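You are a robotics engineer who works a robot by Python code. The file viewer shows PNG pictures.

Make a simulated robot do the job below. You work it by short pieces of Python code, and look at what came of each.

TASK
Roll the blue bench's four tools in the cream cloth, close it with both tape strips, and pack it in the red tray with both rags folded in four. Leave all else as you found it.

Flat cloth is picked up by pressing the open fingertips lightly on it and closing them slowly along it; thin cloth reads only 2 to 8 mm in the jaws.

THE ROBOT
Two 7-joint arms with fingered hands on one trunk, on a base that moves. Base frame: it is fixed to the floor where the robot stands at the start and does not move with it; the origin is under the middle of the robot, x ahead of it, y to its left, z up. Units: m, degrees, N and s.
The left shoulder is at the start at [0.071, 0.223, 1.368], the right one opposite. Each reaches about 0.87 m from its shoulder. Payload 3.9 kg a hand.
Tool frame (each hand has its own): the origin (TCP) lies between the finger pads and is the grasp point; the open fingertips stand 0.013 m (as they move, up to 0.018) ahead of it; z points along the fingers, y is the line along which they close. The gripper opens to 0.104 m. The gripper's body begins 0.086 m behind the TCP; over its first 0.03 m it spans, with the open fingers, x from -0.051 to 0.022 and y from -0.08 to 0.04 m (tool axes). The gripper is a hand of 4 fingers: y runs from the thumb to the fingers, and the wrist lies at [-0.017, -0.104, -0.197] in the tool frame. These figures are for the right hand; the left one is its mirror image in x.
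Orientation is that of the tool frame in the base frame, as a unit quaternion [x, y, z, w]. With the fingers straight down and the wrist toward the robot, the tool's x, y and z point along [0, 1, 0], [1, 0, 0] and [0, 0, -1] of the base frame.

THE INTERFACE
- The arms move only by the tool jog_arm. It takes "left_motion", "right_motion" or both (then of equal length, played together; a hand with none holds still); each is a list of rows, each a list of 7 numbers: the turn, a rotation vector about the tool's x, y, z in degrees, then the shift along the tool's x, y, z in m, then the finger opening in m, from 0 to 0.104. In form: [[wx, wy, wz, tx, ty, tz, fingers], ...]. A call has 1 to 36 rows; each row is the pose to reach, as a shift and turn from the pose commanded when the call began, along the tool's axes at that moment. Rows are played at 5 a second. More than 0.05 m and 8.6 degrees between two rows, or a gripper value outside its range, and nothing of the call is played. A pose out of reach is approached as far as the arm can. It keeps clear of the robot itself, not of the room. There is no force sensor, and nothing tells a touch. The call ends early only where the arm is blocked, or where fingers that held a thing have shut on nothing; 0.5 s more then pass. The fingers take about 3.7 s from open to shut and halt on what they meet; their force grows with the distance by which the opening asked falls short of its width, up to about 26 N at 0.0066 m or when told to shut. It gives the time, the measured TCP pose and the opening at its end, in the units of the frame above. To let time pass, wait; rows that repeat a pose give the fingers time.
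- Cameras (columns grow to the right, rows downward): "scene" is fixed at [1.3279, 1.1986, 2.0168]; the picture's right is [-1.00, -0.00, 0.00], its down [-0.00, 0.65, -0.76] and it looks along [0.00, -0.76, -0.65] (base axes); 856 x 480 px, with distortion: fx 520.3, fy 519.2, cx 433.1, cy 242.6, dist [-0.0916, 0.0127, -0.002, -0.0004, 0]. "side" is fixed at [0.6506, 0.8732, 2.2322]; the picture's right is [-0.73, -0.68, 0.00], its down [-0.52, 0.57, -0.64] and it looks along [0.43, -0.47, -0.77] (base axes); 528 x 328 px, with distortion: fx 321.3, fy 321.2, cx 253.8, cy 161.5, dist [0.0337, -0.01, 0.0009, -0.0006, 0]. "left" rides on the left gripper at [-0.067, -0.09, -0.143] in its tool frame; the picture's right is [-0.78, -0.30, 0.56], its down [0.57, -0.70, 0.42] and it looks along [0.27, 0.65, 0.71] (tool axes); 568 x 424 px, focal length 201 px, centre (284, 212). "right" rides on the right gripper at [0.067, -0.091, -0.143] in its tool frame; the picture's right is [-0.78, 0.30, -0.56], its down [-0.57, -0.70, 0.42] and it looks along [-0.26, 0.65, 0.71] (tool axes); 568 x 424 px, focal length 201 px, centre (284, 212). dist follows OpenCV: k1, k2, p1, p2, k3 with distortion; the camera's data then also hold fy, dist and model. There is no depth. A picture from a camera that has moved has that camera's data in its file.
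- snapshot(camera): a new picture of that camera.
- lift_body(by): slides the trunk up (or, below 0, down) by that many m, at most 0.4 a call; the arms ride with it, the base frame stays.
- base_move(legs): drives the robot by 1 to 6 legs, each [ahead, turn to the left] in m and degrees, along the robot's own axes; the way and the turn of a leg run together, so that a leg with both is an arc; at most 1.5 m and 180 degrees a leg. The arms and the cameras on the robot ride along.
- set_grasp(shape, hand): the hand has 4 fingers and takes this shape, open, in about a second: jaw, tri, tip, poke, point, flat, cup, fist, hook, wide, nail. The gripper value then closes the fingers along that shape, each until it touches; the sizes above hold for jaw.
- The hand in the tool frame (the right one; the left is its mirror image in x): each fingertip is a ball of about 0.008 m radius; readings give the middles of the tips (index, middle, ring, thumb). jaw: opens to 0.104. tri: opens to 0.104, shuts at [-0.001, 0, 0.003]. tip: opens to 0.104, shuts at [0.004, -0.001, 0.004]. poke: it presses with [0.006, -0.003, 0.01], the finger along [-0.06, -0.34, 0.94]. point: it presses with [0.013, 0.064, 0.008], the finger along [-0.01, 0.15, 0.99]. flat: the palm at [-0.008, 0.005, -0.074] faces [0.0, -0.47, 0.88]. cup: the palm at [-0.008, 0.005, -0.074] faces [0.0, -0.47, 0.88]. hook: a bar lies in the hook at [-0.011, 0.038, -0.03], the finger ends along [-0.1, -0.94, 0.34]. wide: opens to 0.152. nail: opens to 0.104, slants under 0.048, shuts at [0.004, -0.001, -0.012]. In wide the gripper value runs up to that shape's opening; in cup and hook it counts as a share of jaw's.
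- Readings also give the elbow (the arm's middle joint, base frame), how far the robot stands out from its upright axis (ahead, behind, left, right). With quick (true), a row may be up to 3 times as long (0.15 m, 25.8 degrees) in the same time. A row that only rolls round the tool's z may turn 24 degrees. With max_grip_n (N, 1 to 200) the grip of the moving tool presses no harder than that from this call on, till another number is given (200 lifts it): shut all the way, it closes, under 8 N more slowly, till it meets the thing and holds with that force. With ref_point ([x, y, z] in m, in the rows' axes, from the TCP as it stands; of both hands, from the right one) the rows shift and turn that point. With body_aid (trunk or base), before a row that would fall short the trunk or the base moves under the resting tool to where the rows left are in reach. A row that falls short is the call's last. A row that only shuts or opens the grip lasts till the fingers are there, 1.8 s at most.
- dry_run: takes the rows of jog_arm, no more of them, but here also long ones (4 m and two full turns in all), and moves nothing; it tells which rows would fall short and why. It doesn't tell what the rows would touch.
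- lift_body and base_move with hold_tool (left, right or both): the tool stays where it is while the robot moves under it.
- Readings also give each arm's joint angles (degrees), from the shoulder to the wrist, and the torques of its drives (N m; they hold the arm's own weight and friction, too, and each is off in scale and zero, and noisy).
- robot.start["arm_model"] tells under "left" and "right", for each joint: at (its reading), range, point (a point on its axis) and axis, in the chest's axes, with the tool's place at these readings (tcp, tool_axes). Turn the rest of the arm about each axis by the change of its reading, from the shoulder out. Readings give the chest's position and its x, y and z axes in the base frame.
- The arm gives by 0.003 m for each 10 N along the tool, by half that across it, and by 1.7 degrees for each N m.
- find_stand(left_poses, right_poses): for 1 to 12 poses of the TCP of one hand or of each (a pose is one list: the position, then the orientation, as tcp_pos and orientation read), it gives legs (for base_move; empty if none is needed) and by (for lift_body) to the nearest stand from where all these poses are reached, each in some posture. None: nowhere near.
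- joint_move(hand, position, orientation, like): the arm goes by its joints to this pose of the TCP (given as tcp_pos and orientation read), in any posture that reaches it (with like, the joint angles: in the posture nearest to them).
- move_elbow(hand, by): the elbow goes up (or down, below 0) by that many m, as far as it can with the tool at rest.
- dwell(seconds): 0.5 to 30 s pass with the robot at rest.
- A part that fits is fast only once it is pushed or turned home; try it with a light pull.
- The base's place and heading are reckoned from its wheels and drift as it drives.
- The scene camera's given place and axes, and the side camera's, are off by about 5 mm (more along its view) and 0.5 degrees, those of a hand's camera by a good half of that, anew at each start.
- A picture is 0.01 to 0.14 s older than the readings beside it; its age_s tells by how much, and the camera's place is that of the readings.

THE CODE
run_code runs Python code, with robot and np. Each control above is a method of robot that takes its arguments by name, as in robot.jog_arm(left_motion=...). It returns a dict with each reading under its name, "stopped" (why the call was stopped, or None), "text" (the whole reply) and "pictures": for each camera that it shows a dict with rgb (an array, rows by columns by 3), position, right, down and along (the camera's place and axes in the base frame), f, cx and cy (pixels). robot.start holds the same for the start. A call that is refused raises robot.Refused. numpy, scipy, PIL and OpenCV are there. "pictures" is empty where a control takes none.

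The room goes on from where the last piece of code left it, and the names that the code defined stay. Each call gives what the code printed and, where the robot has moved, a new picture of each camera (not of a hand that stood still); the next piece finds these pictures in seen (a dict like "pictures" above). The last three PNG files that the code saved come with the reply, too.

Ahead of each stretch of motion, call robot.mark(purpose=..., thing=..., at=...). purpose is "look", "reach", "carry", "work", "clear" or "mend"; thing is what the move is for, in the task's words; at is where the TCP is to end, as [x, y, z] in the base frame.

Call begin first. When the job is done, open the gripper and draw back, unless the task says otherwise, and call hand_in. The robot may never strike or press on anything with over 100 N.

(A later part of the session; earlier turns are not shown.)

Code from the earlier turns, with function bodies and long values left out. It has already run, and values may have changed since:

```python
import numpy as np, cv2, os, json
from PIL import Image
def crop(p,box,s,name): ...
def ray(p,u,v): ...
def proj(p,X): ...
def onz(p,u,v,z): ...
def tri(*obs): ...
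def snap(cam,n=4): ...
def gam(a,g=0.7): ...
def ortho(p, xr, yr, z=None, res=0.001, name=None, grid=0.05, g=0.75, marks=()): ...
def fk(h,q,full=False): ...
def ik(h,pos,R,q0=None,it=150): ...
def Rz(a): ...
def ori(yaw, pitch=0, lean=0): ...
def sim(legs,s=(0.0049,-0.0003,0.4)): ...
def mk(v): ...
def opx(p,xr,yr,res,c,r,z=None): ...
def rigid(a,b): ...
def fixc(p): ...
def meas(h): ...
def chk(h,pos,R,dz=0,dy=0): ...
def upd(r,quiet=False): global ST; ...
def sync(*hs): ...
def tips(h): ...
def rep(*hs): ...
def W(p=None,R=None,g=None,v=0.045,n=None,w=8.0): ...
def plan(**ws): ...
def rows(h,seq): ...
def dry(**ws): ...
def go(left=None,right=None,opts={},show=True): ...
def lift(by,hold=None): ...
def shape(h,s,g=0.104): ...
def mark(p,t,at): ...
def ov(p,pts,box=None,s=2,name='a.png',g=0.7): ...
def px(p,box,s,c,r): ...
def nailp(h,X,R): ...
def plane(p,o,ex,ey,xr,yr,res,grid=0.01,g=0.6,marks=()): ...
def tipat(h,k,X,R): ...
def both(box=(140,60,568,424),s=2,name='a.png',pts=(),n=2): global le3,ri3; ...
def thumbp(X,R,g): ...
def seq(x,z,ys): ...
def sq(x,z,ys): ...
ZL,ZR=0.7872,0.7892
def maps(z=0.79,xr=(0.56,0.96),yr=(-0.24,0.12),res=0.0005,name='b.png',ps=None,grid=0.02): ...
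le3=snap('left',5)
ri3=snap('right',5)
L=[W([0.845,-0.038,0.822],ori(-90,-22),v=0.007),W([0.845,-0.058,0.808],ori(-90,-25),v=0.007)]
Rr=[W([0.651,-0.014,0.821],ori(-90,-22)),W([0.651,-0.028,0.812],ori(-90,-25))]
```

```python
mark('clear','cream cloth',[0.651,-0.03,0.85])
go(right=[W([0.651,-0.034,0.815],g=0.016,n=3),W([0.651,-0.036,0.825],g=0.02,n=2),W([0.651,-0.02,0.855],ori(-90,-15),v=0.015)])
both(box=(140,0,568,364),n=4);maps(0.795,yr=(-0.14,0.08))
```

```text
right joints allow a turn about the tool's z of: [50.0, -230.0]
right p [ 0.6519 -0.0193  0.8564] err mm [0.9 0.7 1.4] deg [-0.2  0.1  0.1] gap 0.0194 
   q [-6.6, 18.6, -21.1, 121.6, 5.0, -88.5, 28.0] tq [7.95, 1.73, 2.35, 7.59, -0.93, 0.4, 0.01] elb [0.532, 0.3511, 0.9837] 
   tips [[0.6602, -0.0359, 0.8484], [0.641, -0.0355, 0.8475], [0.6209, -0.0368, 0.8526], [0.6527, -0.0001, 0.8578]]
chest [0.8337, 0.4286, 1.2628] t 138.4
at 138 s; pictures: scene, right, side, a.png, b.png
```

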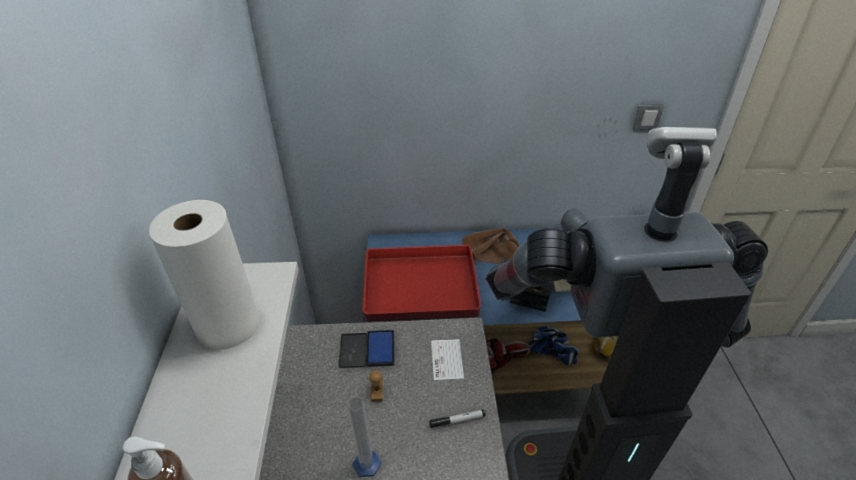

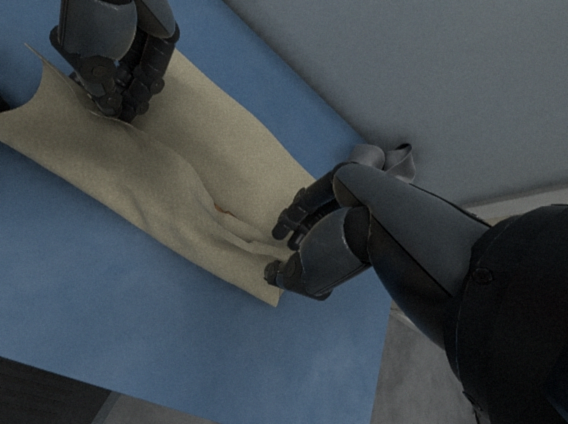

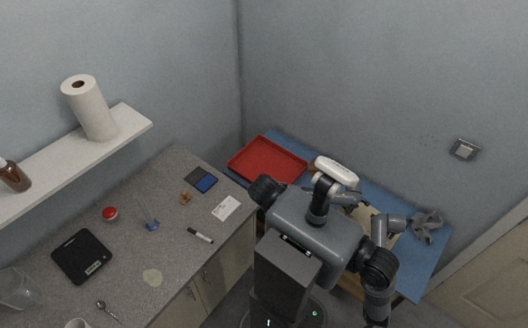

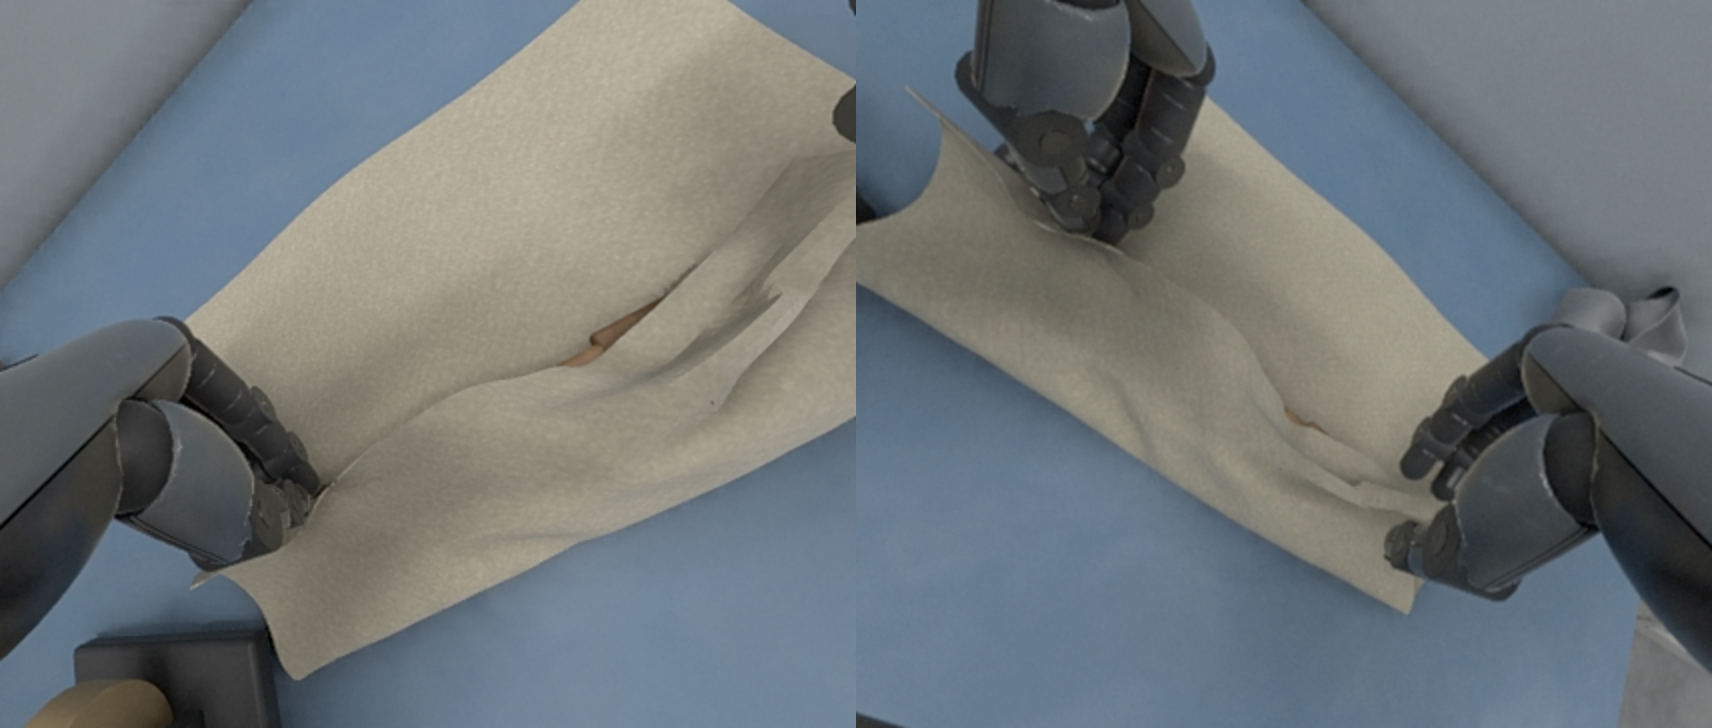

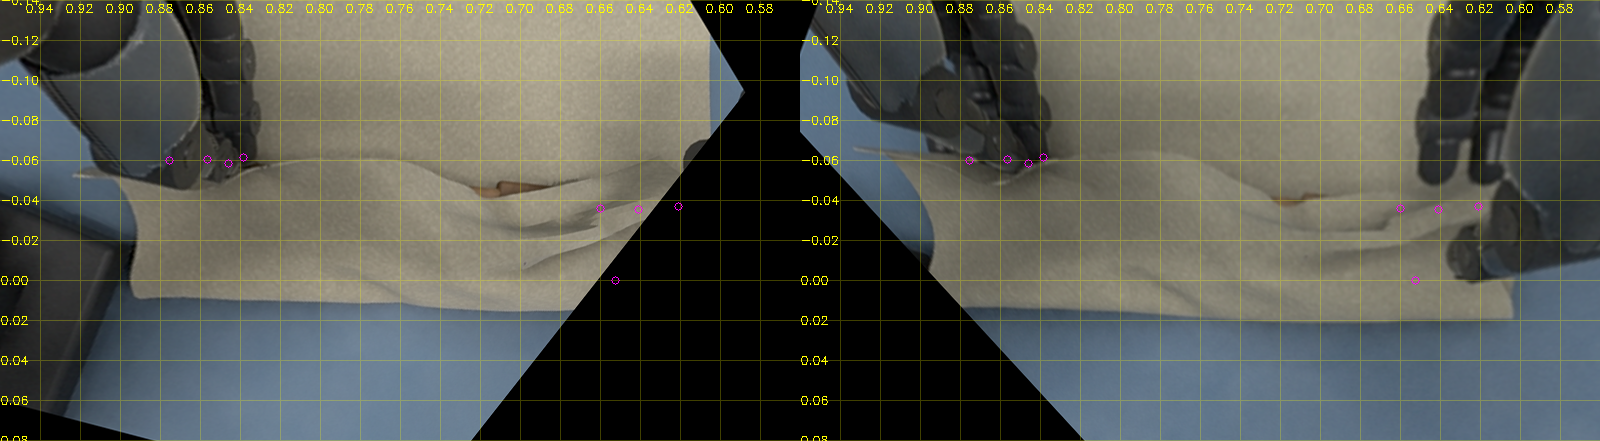

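```python
mark('clear','cream cloth',[0.845,-0.075,0.84])
go(left=[W([0.845,-0.064,0.808],g=0.016,n=3),W([0.845,-0.068,0.82],g=0.02,n=2)],show=False)
mark('reach','cream cloth',[0.84,-0.153,0.81])
R2=ori(-90,2)
L=[W([0.845,-0.085,0.85],ori(-90,-15),0.03,v=0.02),W([0.84,-0.15,0.835],R2,0.04,v=0.03),W([0.84,-0.153,0.812],v=0.015)]
Rr=[W([0.651,-0.06,0.86],ori(-90,-10),0.03),W([0.651,-0.135,0.835],R2,0.04),W([0.651,-0.139,0.812])]
go(left=L,right=Rr)
both(box=(140,0,568,424),n=3);maps(0.78,yr=(-0.24,0.08))
```

```text
left joints allow a turn about the tool's z of: [110.0, -90.0]
left joints allow a turn about the tool's z of: [120.0, -30.0]|right joints allow a turn about the tool's z of: [30.0, -220.0]
left p [ 0.8398 -0.1538  0.8122] err mm [-0.2 -0.8  0.2] deg [ 0.1  0.1 -0.2] gap 0.04 
   q [32.5, 16.9, -61.0, 82.1, 0.3, -65.1, 68.6] tq [12.03, -1.54, 5.71, 6.38, -1.26, 0.37, 0.05] elb [1.1119, 0.1928, 1.0329] 
   tips [[0.8304, -0.1819, 0.8091], [0.8509, -0.1823, 0.8089], [0.872, -0.1816, 0.8134], [0.8397, -0.1257, 0.8087]]
right p [ 0.6519 -0.1397  0.8125] err mm [ 0.9 -0.7  0.5] deg [-0.1  0.1 -0. ] gap 0.0392 
   q [1.7, 16.8, -21.2, 99.9, -2.6, -60.3, 30.7] tq [9.56, 1.14, 2.69, 8.5, -1.13, 0.7, 0.04] elb [0.5429, 0.307, 0.9841] 
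   tips [[0.6605, -0.168, 0.8098], [0.641, -0.1679, 0.8092], [0.6201, -0.1679, 0.8139], [0.6512, -0.1105, 0.8083]]
chest [0.8339, 0.4277, 1.2634] t 141.6
at 142 s; pictures: scene, right, left, side, a.png, b.png
```

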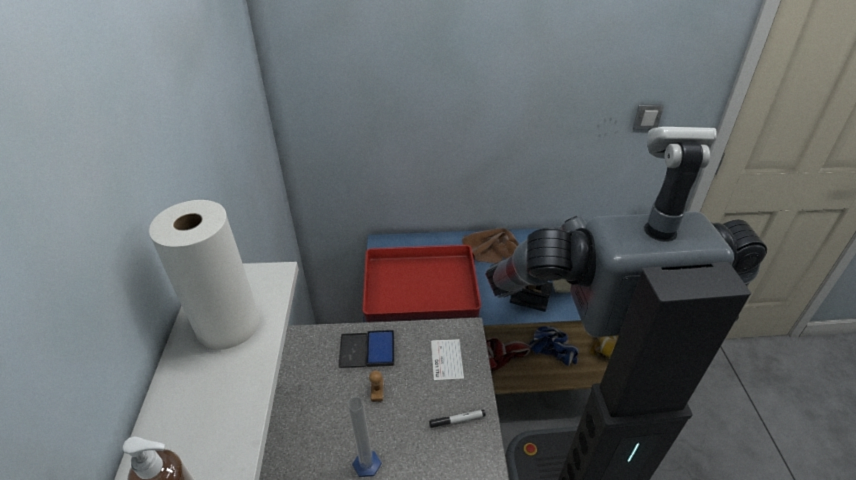

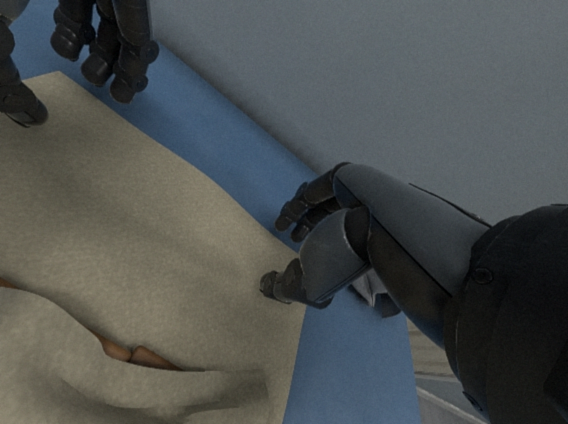

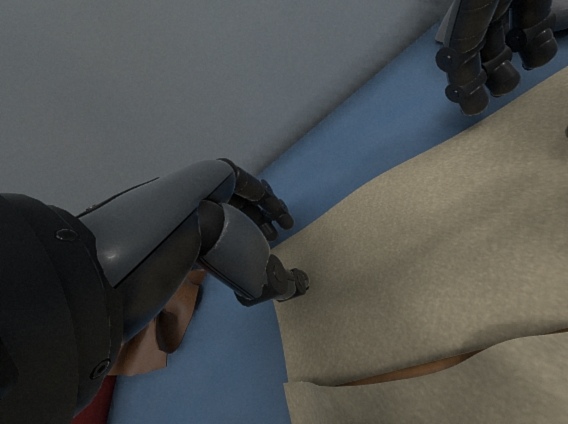

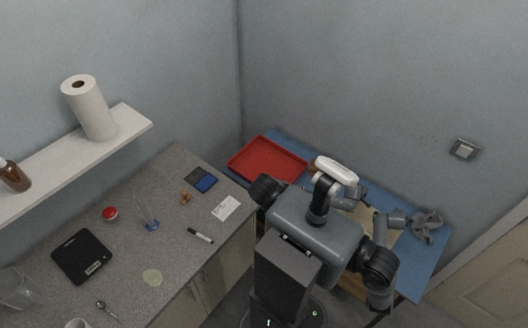

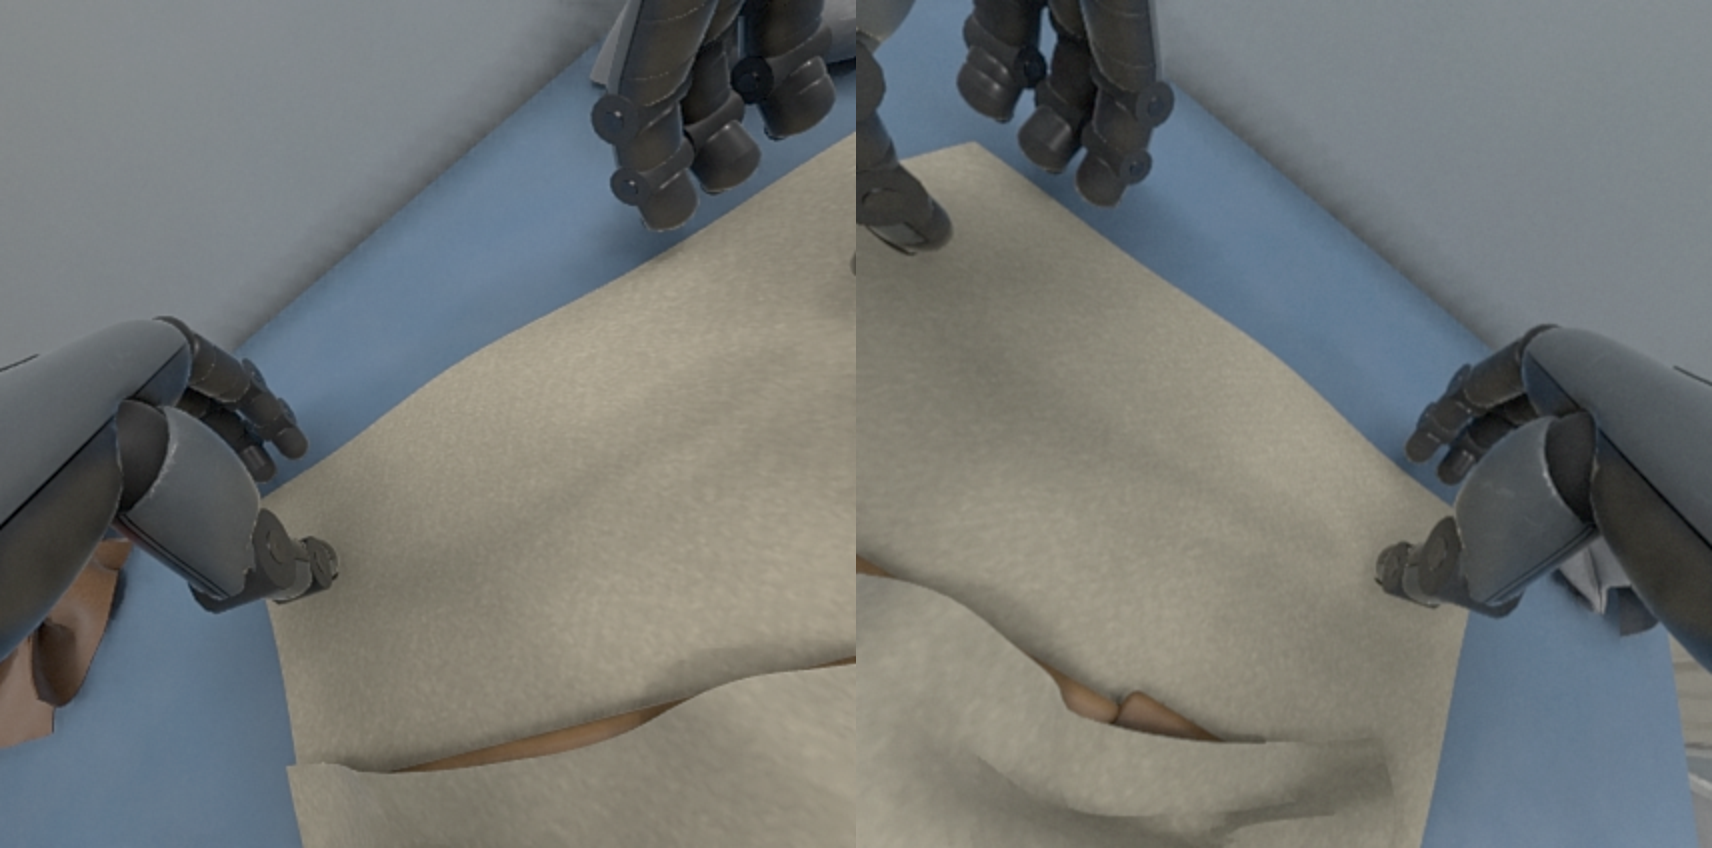

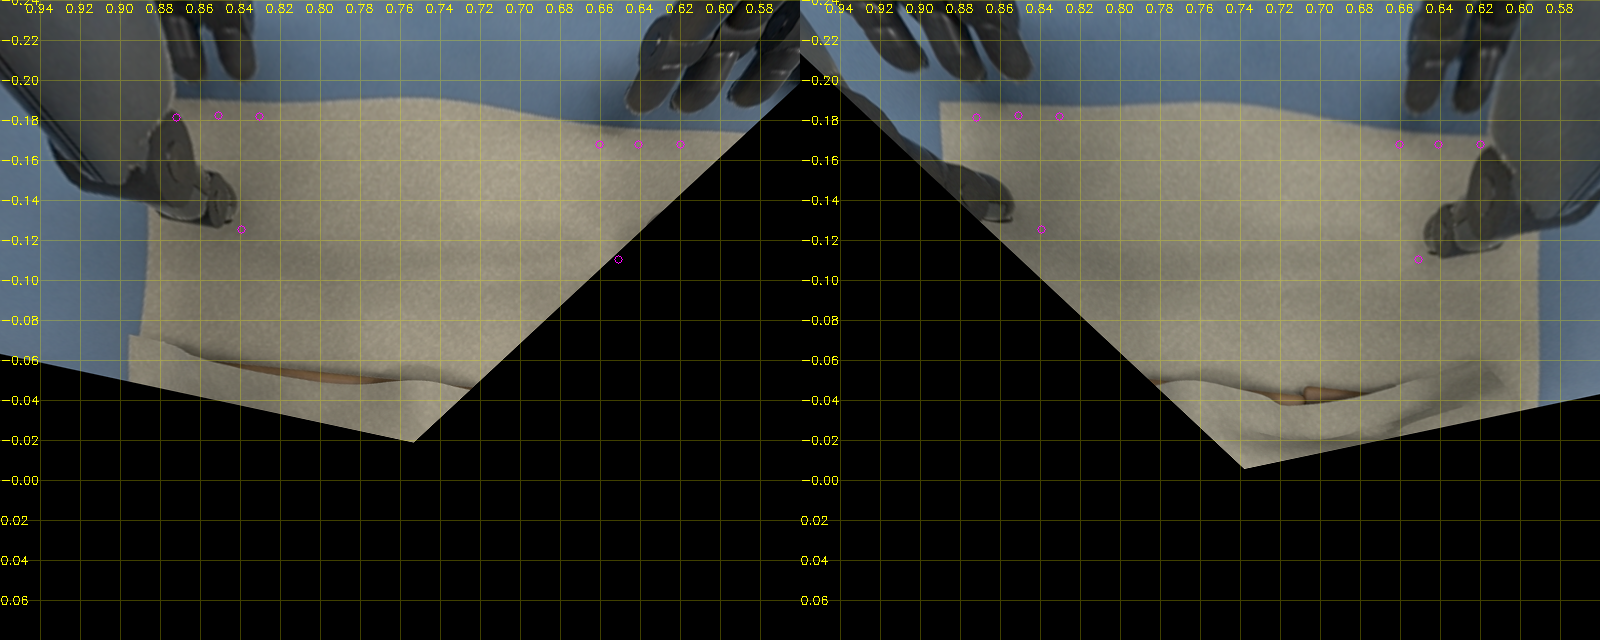

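```python
def sq2(x,y,z,ys): return sq(x,z,[(y+dy,dz,g,pt,n) for dy,dz,g,pt,n in ys])
a1=[(0,0.008,0.034,1,2),(0,-0.003,0.034,1,3)]
go(left=sq2(0.84,-0.134,ZL,a1),right=sq2(0.651,-0.120,ZR,a1))
a2=[(0,-0.0033,0.010,2.5,8),(0,-0.0035,0.0,5,4),(0,-0.0035,0.0,5,2)]
mark('work','cream cloth',[0.84,-0.14,0.79])
go(left=sq2(0.84,-0.134,ZL,a2),right=sq2(0.651,-0.120,ZR,a2))
go(left=[W([0.84,-0.137,0.81],ori(-90,5),v=0.006)],right=[W([0.651,-0.123,0.812],ori(-90,5),v=0.006)])
both(box=(140,0,568,424),n=3)
```

```text
left joints allow a turn about the tool's z of: [110.0, -30.0]|right joints allow a turn about the tool's z of: [30.0, -210.0]
left p [ 0.8398 -0.1595  0.7906] err mm [-0.2 -0.6  3. ] deg [-0.1  0.1 -0.2] gap 0.0338 
   q [33.8, 15.5, -62.3, 76.4, 1.4, -61.6, 69.4] tq [11.17, -1.68, 4.4, 4.52, -0.52, 0.29, 0.0] elb [1.104, 0.1882, 1.0339] 
   tips [[0.8306, -0.1841, 0.7867], [0.8507, -0.1844, 0.7872], [0.8716, -0.1848, 0.7911], [0.8409, -0.1349, 0.7865]]
right p [ 0.6514 -0.1446  0.7918] err mm [0.4 0.3 2.2] deg [-0.1  0.1 -0. ] gap 0.0353 
   q [3.2, 16.3, -21.4, 95.1, -2.2, -57.9, 30.8] tq [9.06, 1.29, 2.29, 7.56, -0.85, 0.35, 0.01] elb [0.5469, 0.299, 0.984] 
   tips [[0.6609, -0.1699, 0.7878], [0.64, -0.1698, 0.7883], [0.6191, -0.1696, 0.7926], [0.6521, -0.1203, 0.788]]
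chest [0.834, 0.4295, 1.2628] t 143.0
left joints allow a turn about the tool's z of: [60.0, -30.0]|right joints allow a turn about the tool's z of: [30.0, -230.0]
left p [ 0.8396 -0.1428  0.7906] err mm [-0.4 -1.1  3.2] deg [-0.2  0.   0.2] gap 0.0 
   q [30.0, 17.1, -63.6, 80.5, -6.3, -61.7, 73.7] tq [8.52, -1.41, 3.67, 4.4, -0.12, -0.19, -0.1] elb [1.114, 0.2059, 1.0252] 
   tips [[0.8321, -0.15, 0.7859], [0.8503, -0.1484, 0.7862], [0.8684, -0.1426, 0.7906], [0.8395, -0.1403, 0.7871]]
right p [ 0.6519 -0.1283  0.7928] err mm [ 0.9 -0.6  3.4] deg [-0.2  0.2  0.1] gap 0.0 
   q [-1.9, 16.9, -22.6, 98.8, -6.9, -53.5, 33.4] tq [6.66, 2.06, 2.11, 6.19, -0.59, -0.19, -0.06] elb [0.5421, 0.327, 0.982] 
   tips [[0.6587, -0.1353, 0.7891], [0.6413, -0.1325, 0.7877], [0.6224, -0.1291, 0.7928], [0.6518, -0.1252, 0.7888]]
chest [0.834, 0.4292, 1.263] t 146.3
left joints allow a turn about the tool's z of: [70.0, -30.0]|right joints allow a turn about the tool's z of: [30.0, -230.0]
left p [ 0.8407 -0.1375  0.8099] err mm [ 0.7 -0.5 -0.1] deg [ 0.1 -0.1  0.2] gap 0.0 
   q [29.5, 18.3, -62.5, 85.4, -5.4, -65.2, 72.0] tq [11.57, -2.49, 5.7, 5.96, -1.24, 0.3, 0.04] elb [1.1201, 0.2079, 1.0249] 
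   tips [[0.8336, -0.1426, 0.8051], [0.8515, -0.1414, 0.8063], [0.8705, -0.1411, 0.8097], [0.8414, -0.1328, 0.8071]]
right p [ 0.6515 -0.1232  0.8135] err mm [ 0.5 -0.2  1.5] deg [-0.2  0.1  0.1] gap 0.0 
   q [-2.8, 17.5, -22.2, 103.4, -6.1, -57.0, 32.6] tq [8.78, 1.64, 2.46, 8.12, -1.11, 0.66, 0.04] elb [0.5389, 0.3309, 0.983] 
   tips [[0.6579, -0.1296, 0.8087], [0.6409, -0.127, 0.8096], [0.6212, -0.1276, 0.8142], [0.6503, -0.1174, 0.8102]]
chest [0.8341, 0.4287, 1.263] t 147.6
at 148 s; pictures: scene, right, left, side, a.png
```

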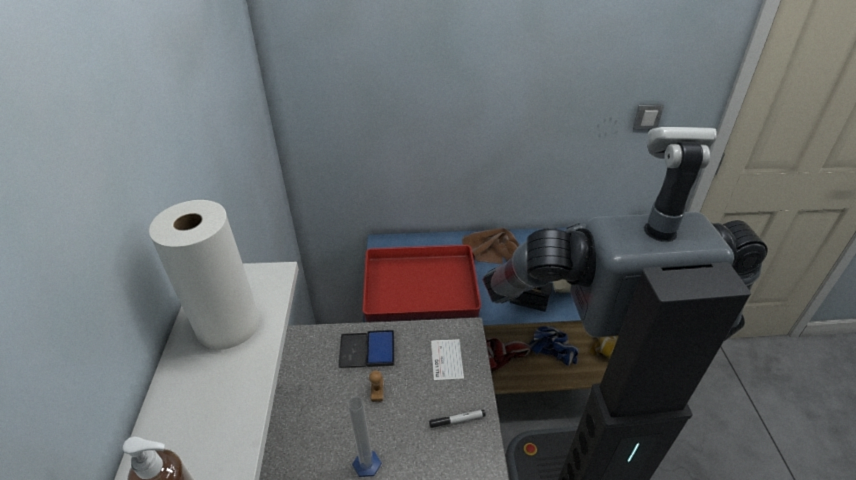

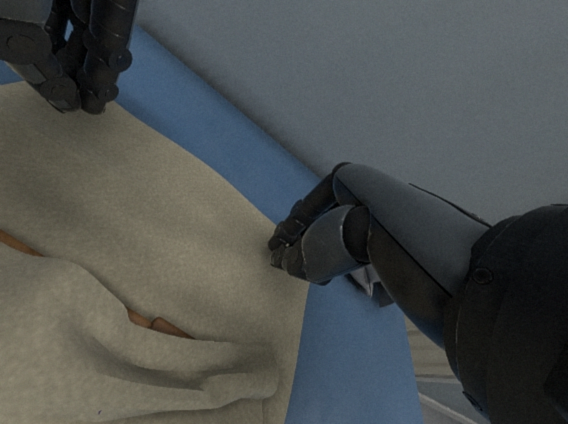

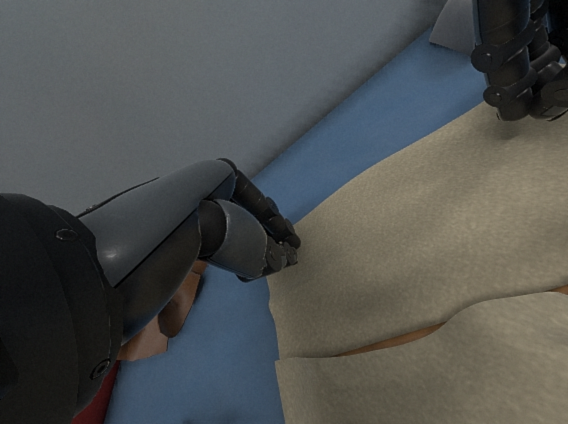

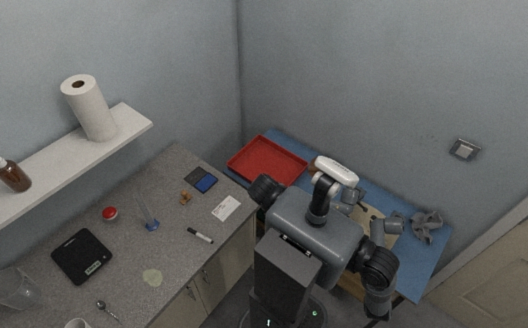

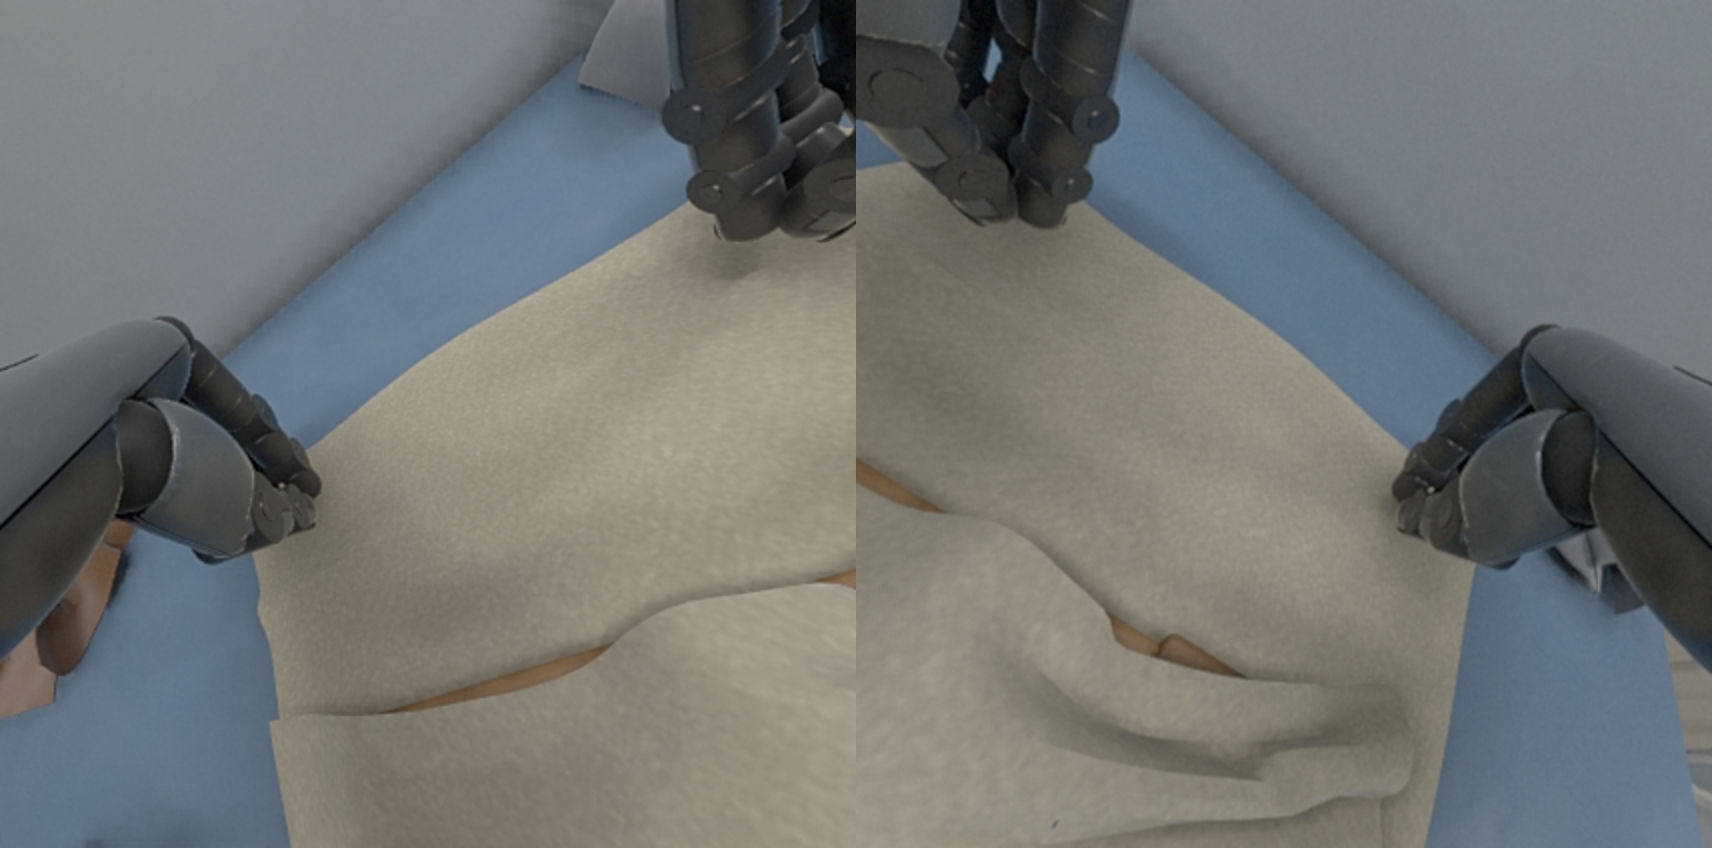

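```python
maps(0.78,yr=(-0.24,0.08))
```

```text
at 148 s; pictures: b.png
```

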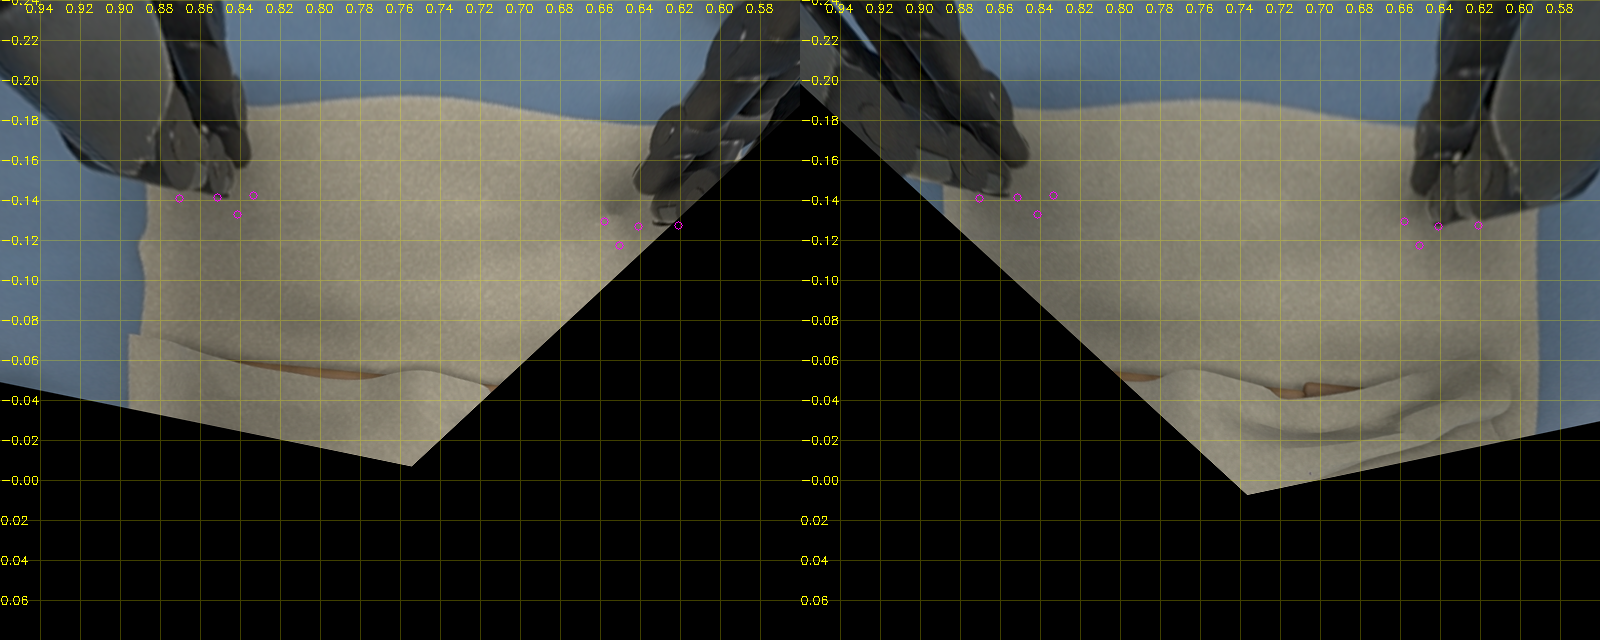

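```python
def fingp(X,R,g): return np.array(X,float)-R@np.array([0,(g/2+0.008),0.0037])
def fq(x,y,z,ys):
    out=[]
    for dy,dz,g,pt,n in ys:
        R=ori(-90,pt);out.append(W(fingp([x,y+dy,z+dz],R,g),R,g,n=n))
    return out
ZL,ZR=0.7868,0.7882
mark('mend','cream cloth',[0.84,-0.135,0.795])
a1=[(0,0.014,0.034,-14,4),(0,-0.002,0.034,-14,4)]
go(left=fq(0.84,-0.180,ZL,a1),right=fq(0.651,-0.169,ZR,a1))
a2=[(0.025,-0.002,0.034,-14,7)]
go(left=fq(0.84,-0.180,ZL,a2),right=fq(0.651,-0.169,ZR,a2))
both(box=(140,0,568,424),n=3);maps(0.78,yr=(-0.24,0.08))
```

```text
left joints allow a turn about the tool's z of: [80.0, -30.0]|right joints allow a turn about the tool's z of: [20.0, -100.0]
left p [ 0.8397 -0.1573  0.7957] err mm [-0.3 -0.7  1.3] deg [ 0.   0.2 -0.1] gap 0.0356 
   q [39.9, 11.9, -57.0, 70.8, 20.7, -70.0, 57.5] tq [12.51, -0.42, 5.39, 5.05, -0.93, 0.1, -0.06] elb [1.082, 0.1621, 1.053] 
   tips [[0.8303, -0.1802, 0.7868], [0.8504, -0.1802, 0.7856], [0.8718, -0.1823, 0.7899], [0.8397, -0.1316, 0.8008]]
right p [ 0.6518 -0.1457  0.7974] err mm [ 0.8 -0.1  1.6] deg [-0.3 -0.1  0.1] gap 0.0331 
   q [13.1, 16.9, -20.2, 89.7, 10.2, -74.6, 26.8] tq [11.81, 2.09, 2.82, 7.62, -0.97, 0.39, -0.01] elb [0.5489, 0.2469, 0.997] 
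   tips [[0.6605, -0.17, 0.7879], [0.6412, -0.1693, 0.7876], [0.6205, -0.1698, 0.791], [0.6519, -0.12, 0.801]]
chest [0.834, 0.4288, 1.2627] t 150.9
left joints allow a turn about the tool's z of: [90.0, -30.0]|right joints allow a turn about the tool's z of: [20.0, -120.0]
left p [ 0.8401 -0.1326  0.7957] err mm [ 0.1 -1.   1.3] deg [-0.1  0.2 -0.1] gap 0.0353 
   q [36.2, 13.9, -57.4, 77.6, 18.1, -72.6, 59.4] tq [12.2, -1.46, 5.09, 5.09, -0.72, 0.0, -0.1] elb [1.0948, 0.1761, 1.042] 
   tips [[0.8309, -0.1561, 0.7858], [0.8509, -0.1551, 0.7864], [0.8722, -0.1576, 0.7899], [0.8401, -0.1069, 0.8007]]
right p [ 0.6514 -0.1203  0.7973] err mm [0.4 0.3 1.5] deg [-0.3 -0.1  0.1] gap 0.0335 
   q [8.5, 17.2, -20.5, 95.2, 8.8, -75.6, 27.2] tq [10.36, 2.51, 2.6, 6.68, -0.8, 0.22, -0.05] elb [0.5451, 0.27, 0.991] 
   tips [[0.6601, -0.1446, 0.7878], [0.6408, -0.1439, 0.7875], [0.6201, -0.1444, 0.7909], [0.6515, -0.0946, 0.8009]]
chest [0.8342, 0.4291, 1.2627] t 152.8
at 153 s; pictures: scene, right, left, side, a.png, b.png
```

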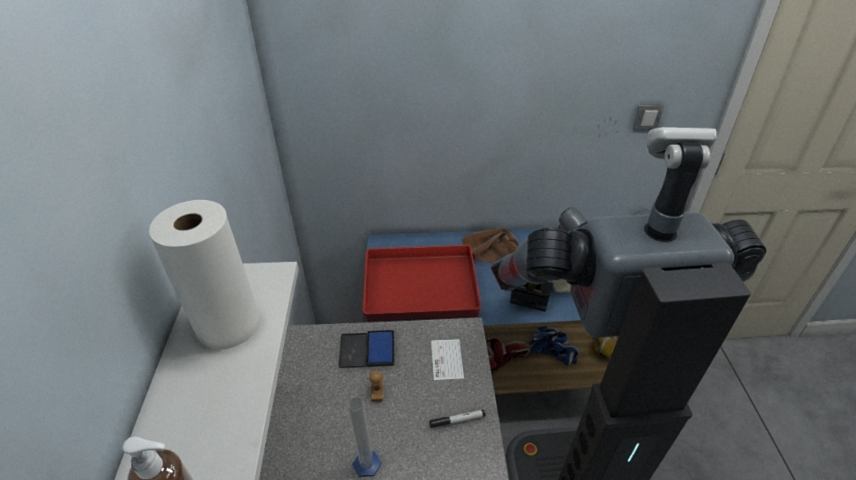

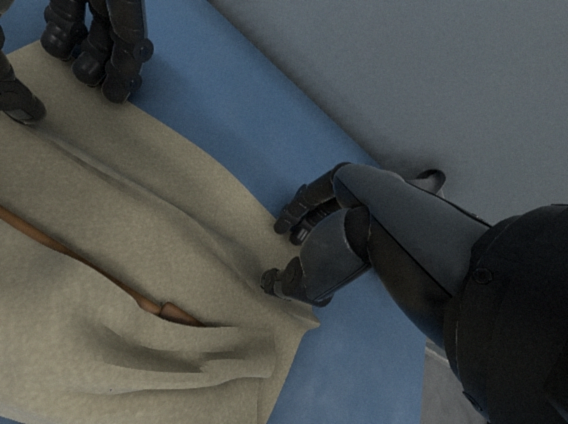

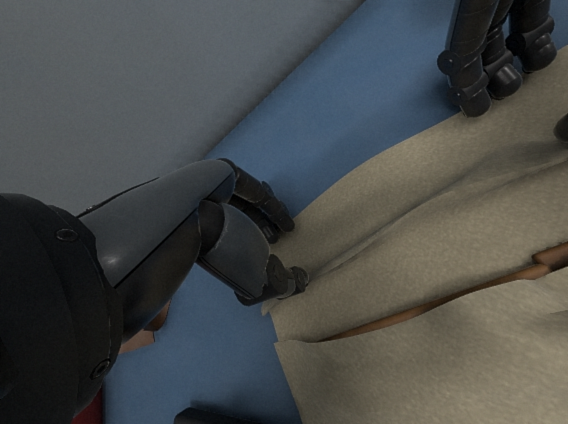

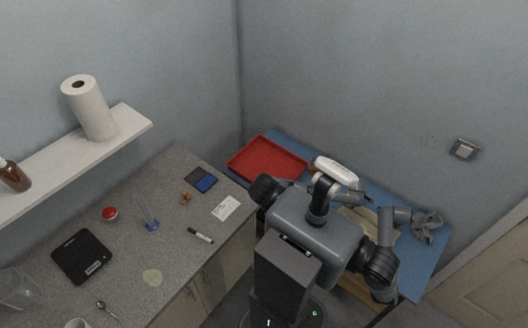

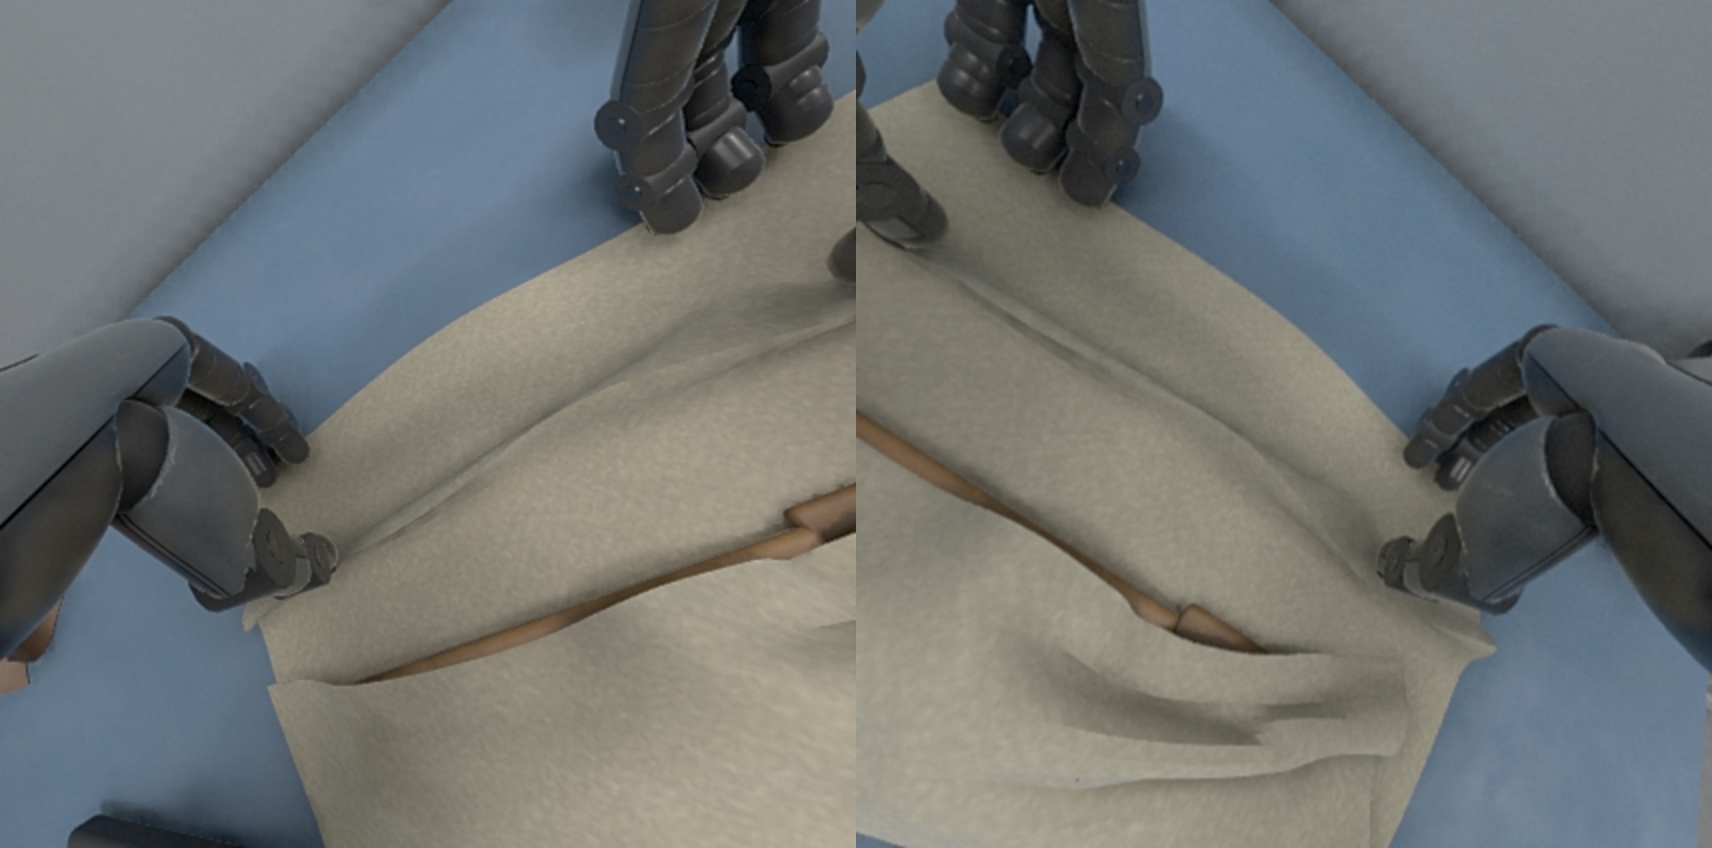

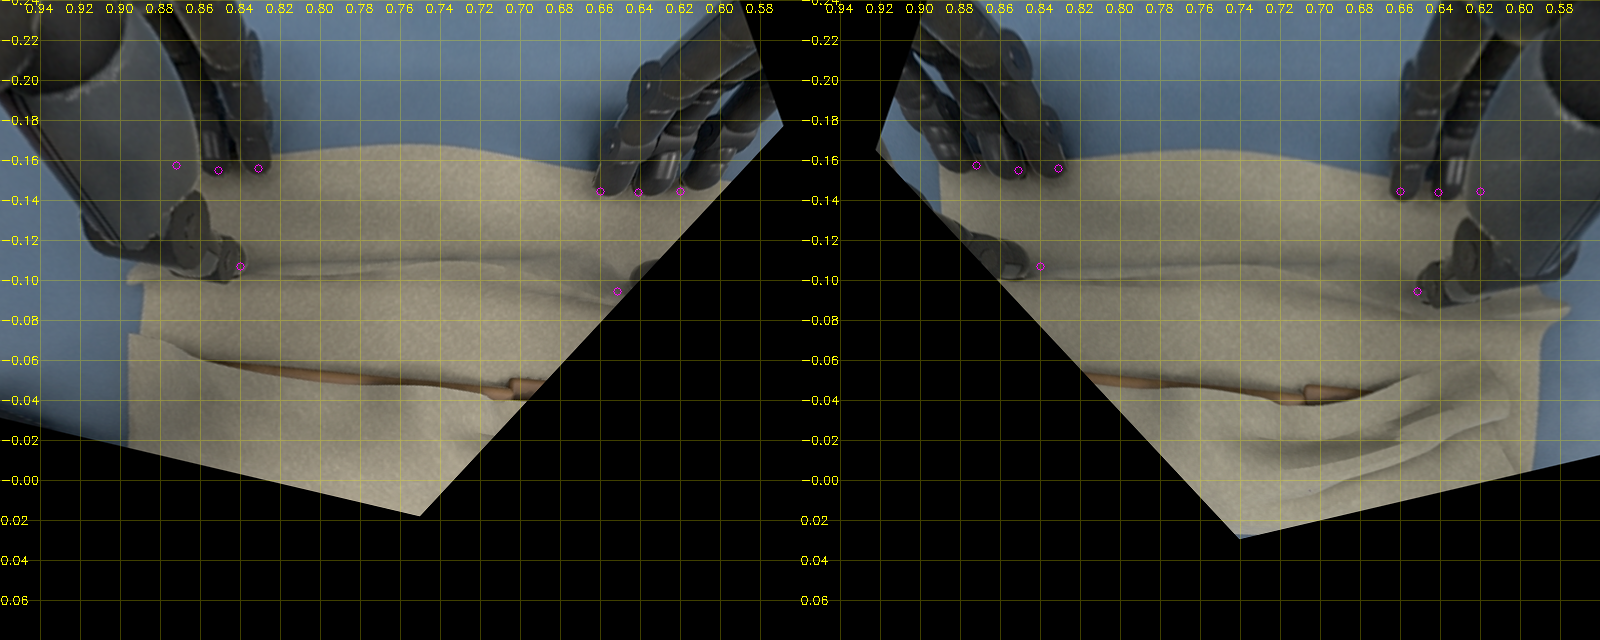

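```python
def fq2(x,z,ys):
    out=[]
    for y,dz,g,pt,n in ys:
        R=ori(-90,pt);out.append(W(fingp([x,y,z+dz],R,g),R,g,n=n))
    return out
mark('work','cream cloth',[0.84,-0.125,0.79])
L=fq2(0.84,ZL,[(-0.155,-0.002,0.040,-14,1),(-0.155,-0.002,0.038,0.5,4),(-0.145,-0.002,0.012,2,8),(-0.138,-0.002,0.0,5,4),(-0.138,-0.002,0.0,5,2)])
Rr=fq2(0.651,ZR,[(-0.144,-0.002,0.044,-14,1),(-0.144,-0.002,0.042,0.5,4),(-0.133,-0.002,0.012,2,8),(-0.126,-0.002,0.0,5,4),(-0.126,-0.002,0.0,5,2)])
go(left=L[:2],right=Rr[:2]);both(box=(140,0,568,424),name='b.png')
go(left=L[2:],right=Rr[2:])
go(left=[W([0.84,-0.127,0.81],ori(-90,5),v=0.006)],right=[W([0.651,-0.115,0.812],ori(-90,5),v=0.006)])
both(box=(140,0,568,424),n=3)
```

```text
left joints allow a turn about the tool's z of: [120.0, -30.0]|right joints allow a turn about the tool's z of: [30.0, -220.0]
left p [ 0.8401 -0.1273  0.7895] err mm [0.1 0.7 1.2] deg [ 0.2  0.1 -0.1] gap 0.0342 
   q [30.0, 17.6, -63.1, 83.1, -0.7, -64.9, 70.5] tq [10.66, -1.06, 5.08, 5.12, -0.74, 0.15, -0.05] elb [1.117, 0.2062, 1.0259] 
   tips [[0.831, -0.1503, 0.7867], [0.8514, -0.1511, 0.7871], [0.8721, -0.1487, 0.7896], [0.8405, -0.1048, 0.7874]]
right p [ 0.6516 -0.1146  0.7922] err mm [0.6 0.4 2.6] deg [-0.1 -0.2  0.2] gap 0.0432 
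   q [-1.7, 17.4, -22.4, 100.6, -3.0, -58.9, 31.4] tq [8.35, 1.9, 2.37, 7.17, -0.72, 0.33, -0.04] elb [0.54, 0.3253, 0.984] 
   tips [[0.6607, -0.1447, 0.7885], [0.6408, -0.1441, 0.7882], [0.6195, -0.1435, 0.7924], [0.6507, -0.0848, 0.7886]]
chest [0.834, 0.4295, 1.2637] t 154.3
left joints allow a turn about the tool's z of: [70.0, -30.0]|right joints allow a turn about the tool's z of: [30.0, -230.0]
left p [ 0.8402 -0.1294  0.7885] err mm [0.2 0.3 0.7] deg [-0.2  0.3 -0.1] gap 0.0047 
   q [28.3, 18.2, -64.2, 83.0, -7.5, -62.1, 74.4] tq [10.67, -1.59, 5.06, 6.12, -1.06, 0.19, 0.01] elb [1.1199, 0.214, 1.0219] 
   tips [[0.8325, -0.1391, 0.786], [0.8518, -0.1383, 0.7857], [0.8702, -0.1358, 0.7879], [0.8409, -0.1273, 0.7885]]
right p [ 0.6526 -0.1174  0.7923] err mm [1.6 0.3 3.1] deg [-0.  -0.1  0.3] gap 0.0 
   q [-3.8, 16.9, -22.6, 100.6, -7.1, -53.4, 33.0] tq [6.64, 1.34, 2.42, 5.92, -0.94, 0.36, -0.02] elb [0.5422, 0.3371, 0.9829] 
   tips [[0.6598, -0.1212, 0.7888], [0.6417, -0.1189, 0.7888], [0.6233, -0.1178, 0.7913], [0.6507, -0.1137, 0.7893]]
chest [0.8341, 0.4291, 1.2636] t 157.7
left joints allow a turn about the tool's z of: [70.0, -30.0]|right joints allow a turn about the tool's z of: [20.0, -240.0]
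left p [ 0.8403 -0.1272  0.8101] err mm [ 0.3 -0.2  0.1] deg [-0.2  0.3 -0.1] gap 0.0032 
   q [28.2, 19.2, -63.0, 87.5, -6.3, -65.5, 72.5] tq [11.8, -2.19, 5.9, 5.86, -1.23, 0.26, 0.0] elb [1.1249, 0.214, 1.0231] 
   tips [[0.833, -0.1368, 0.8074], [0.8511, -0.1352, 0.8068], [0.8704, -0.1321, 0.8102], [0.841, -0.1251, 0.8101]]
right p [ 0.6514 -0.1148  0.8129] err mm [0.4 0.2 0.9] deg [ 0.1 -0.1  0.3] gap 0.0 
   q [-4.3, 17.5, -22.2, 104.8, -6.1, -57.0, 32.0] tq [9.17, 1.56, 2.64, 8.22, -1.06, 0.6, 0.0] elb [0.538, 0.339, 0.9831] 
   tips [[0.6588, -0.1191, 0.8093], [0.6402, -0.1196, 0.8097], [0.6216, -0.1192, 0.812], [0.6518, -0.1108, 0.8093]]
chest [0.834, 0.4283, 1.2635] t 159.2
at 160 s; pictures: scene, right, left, side, b.png, a.png
```

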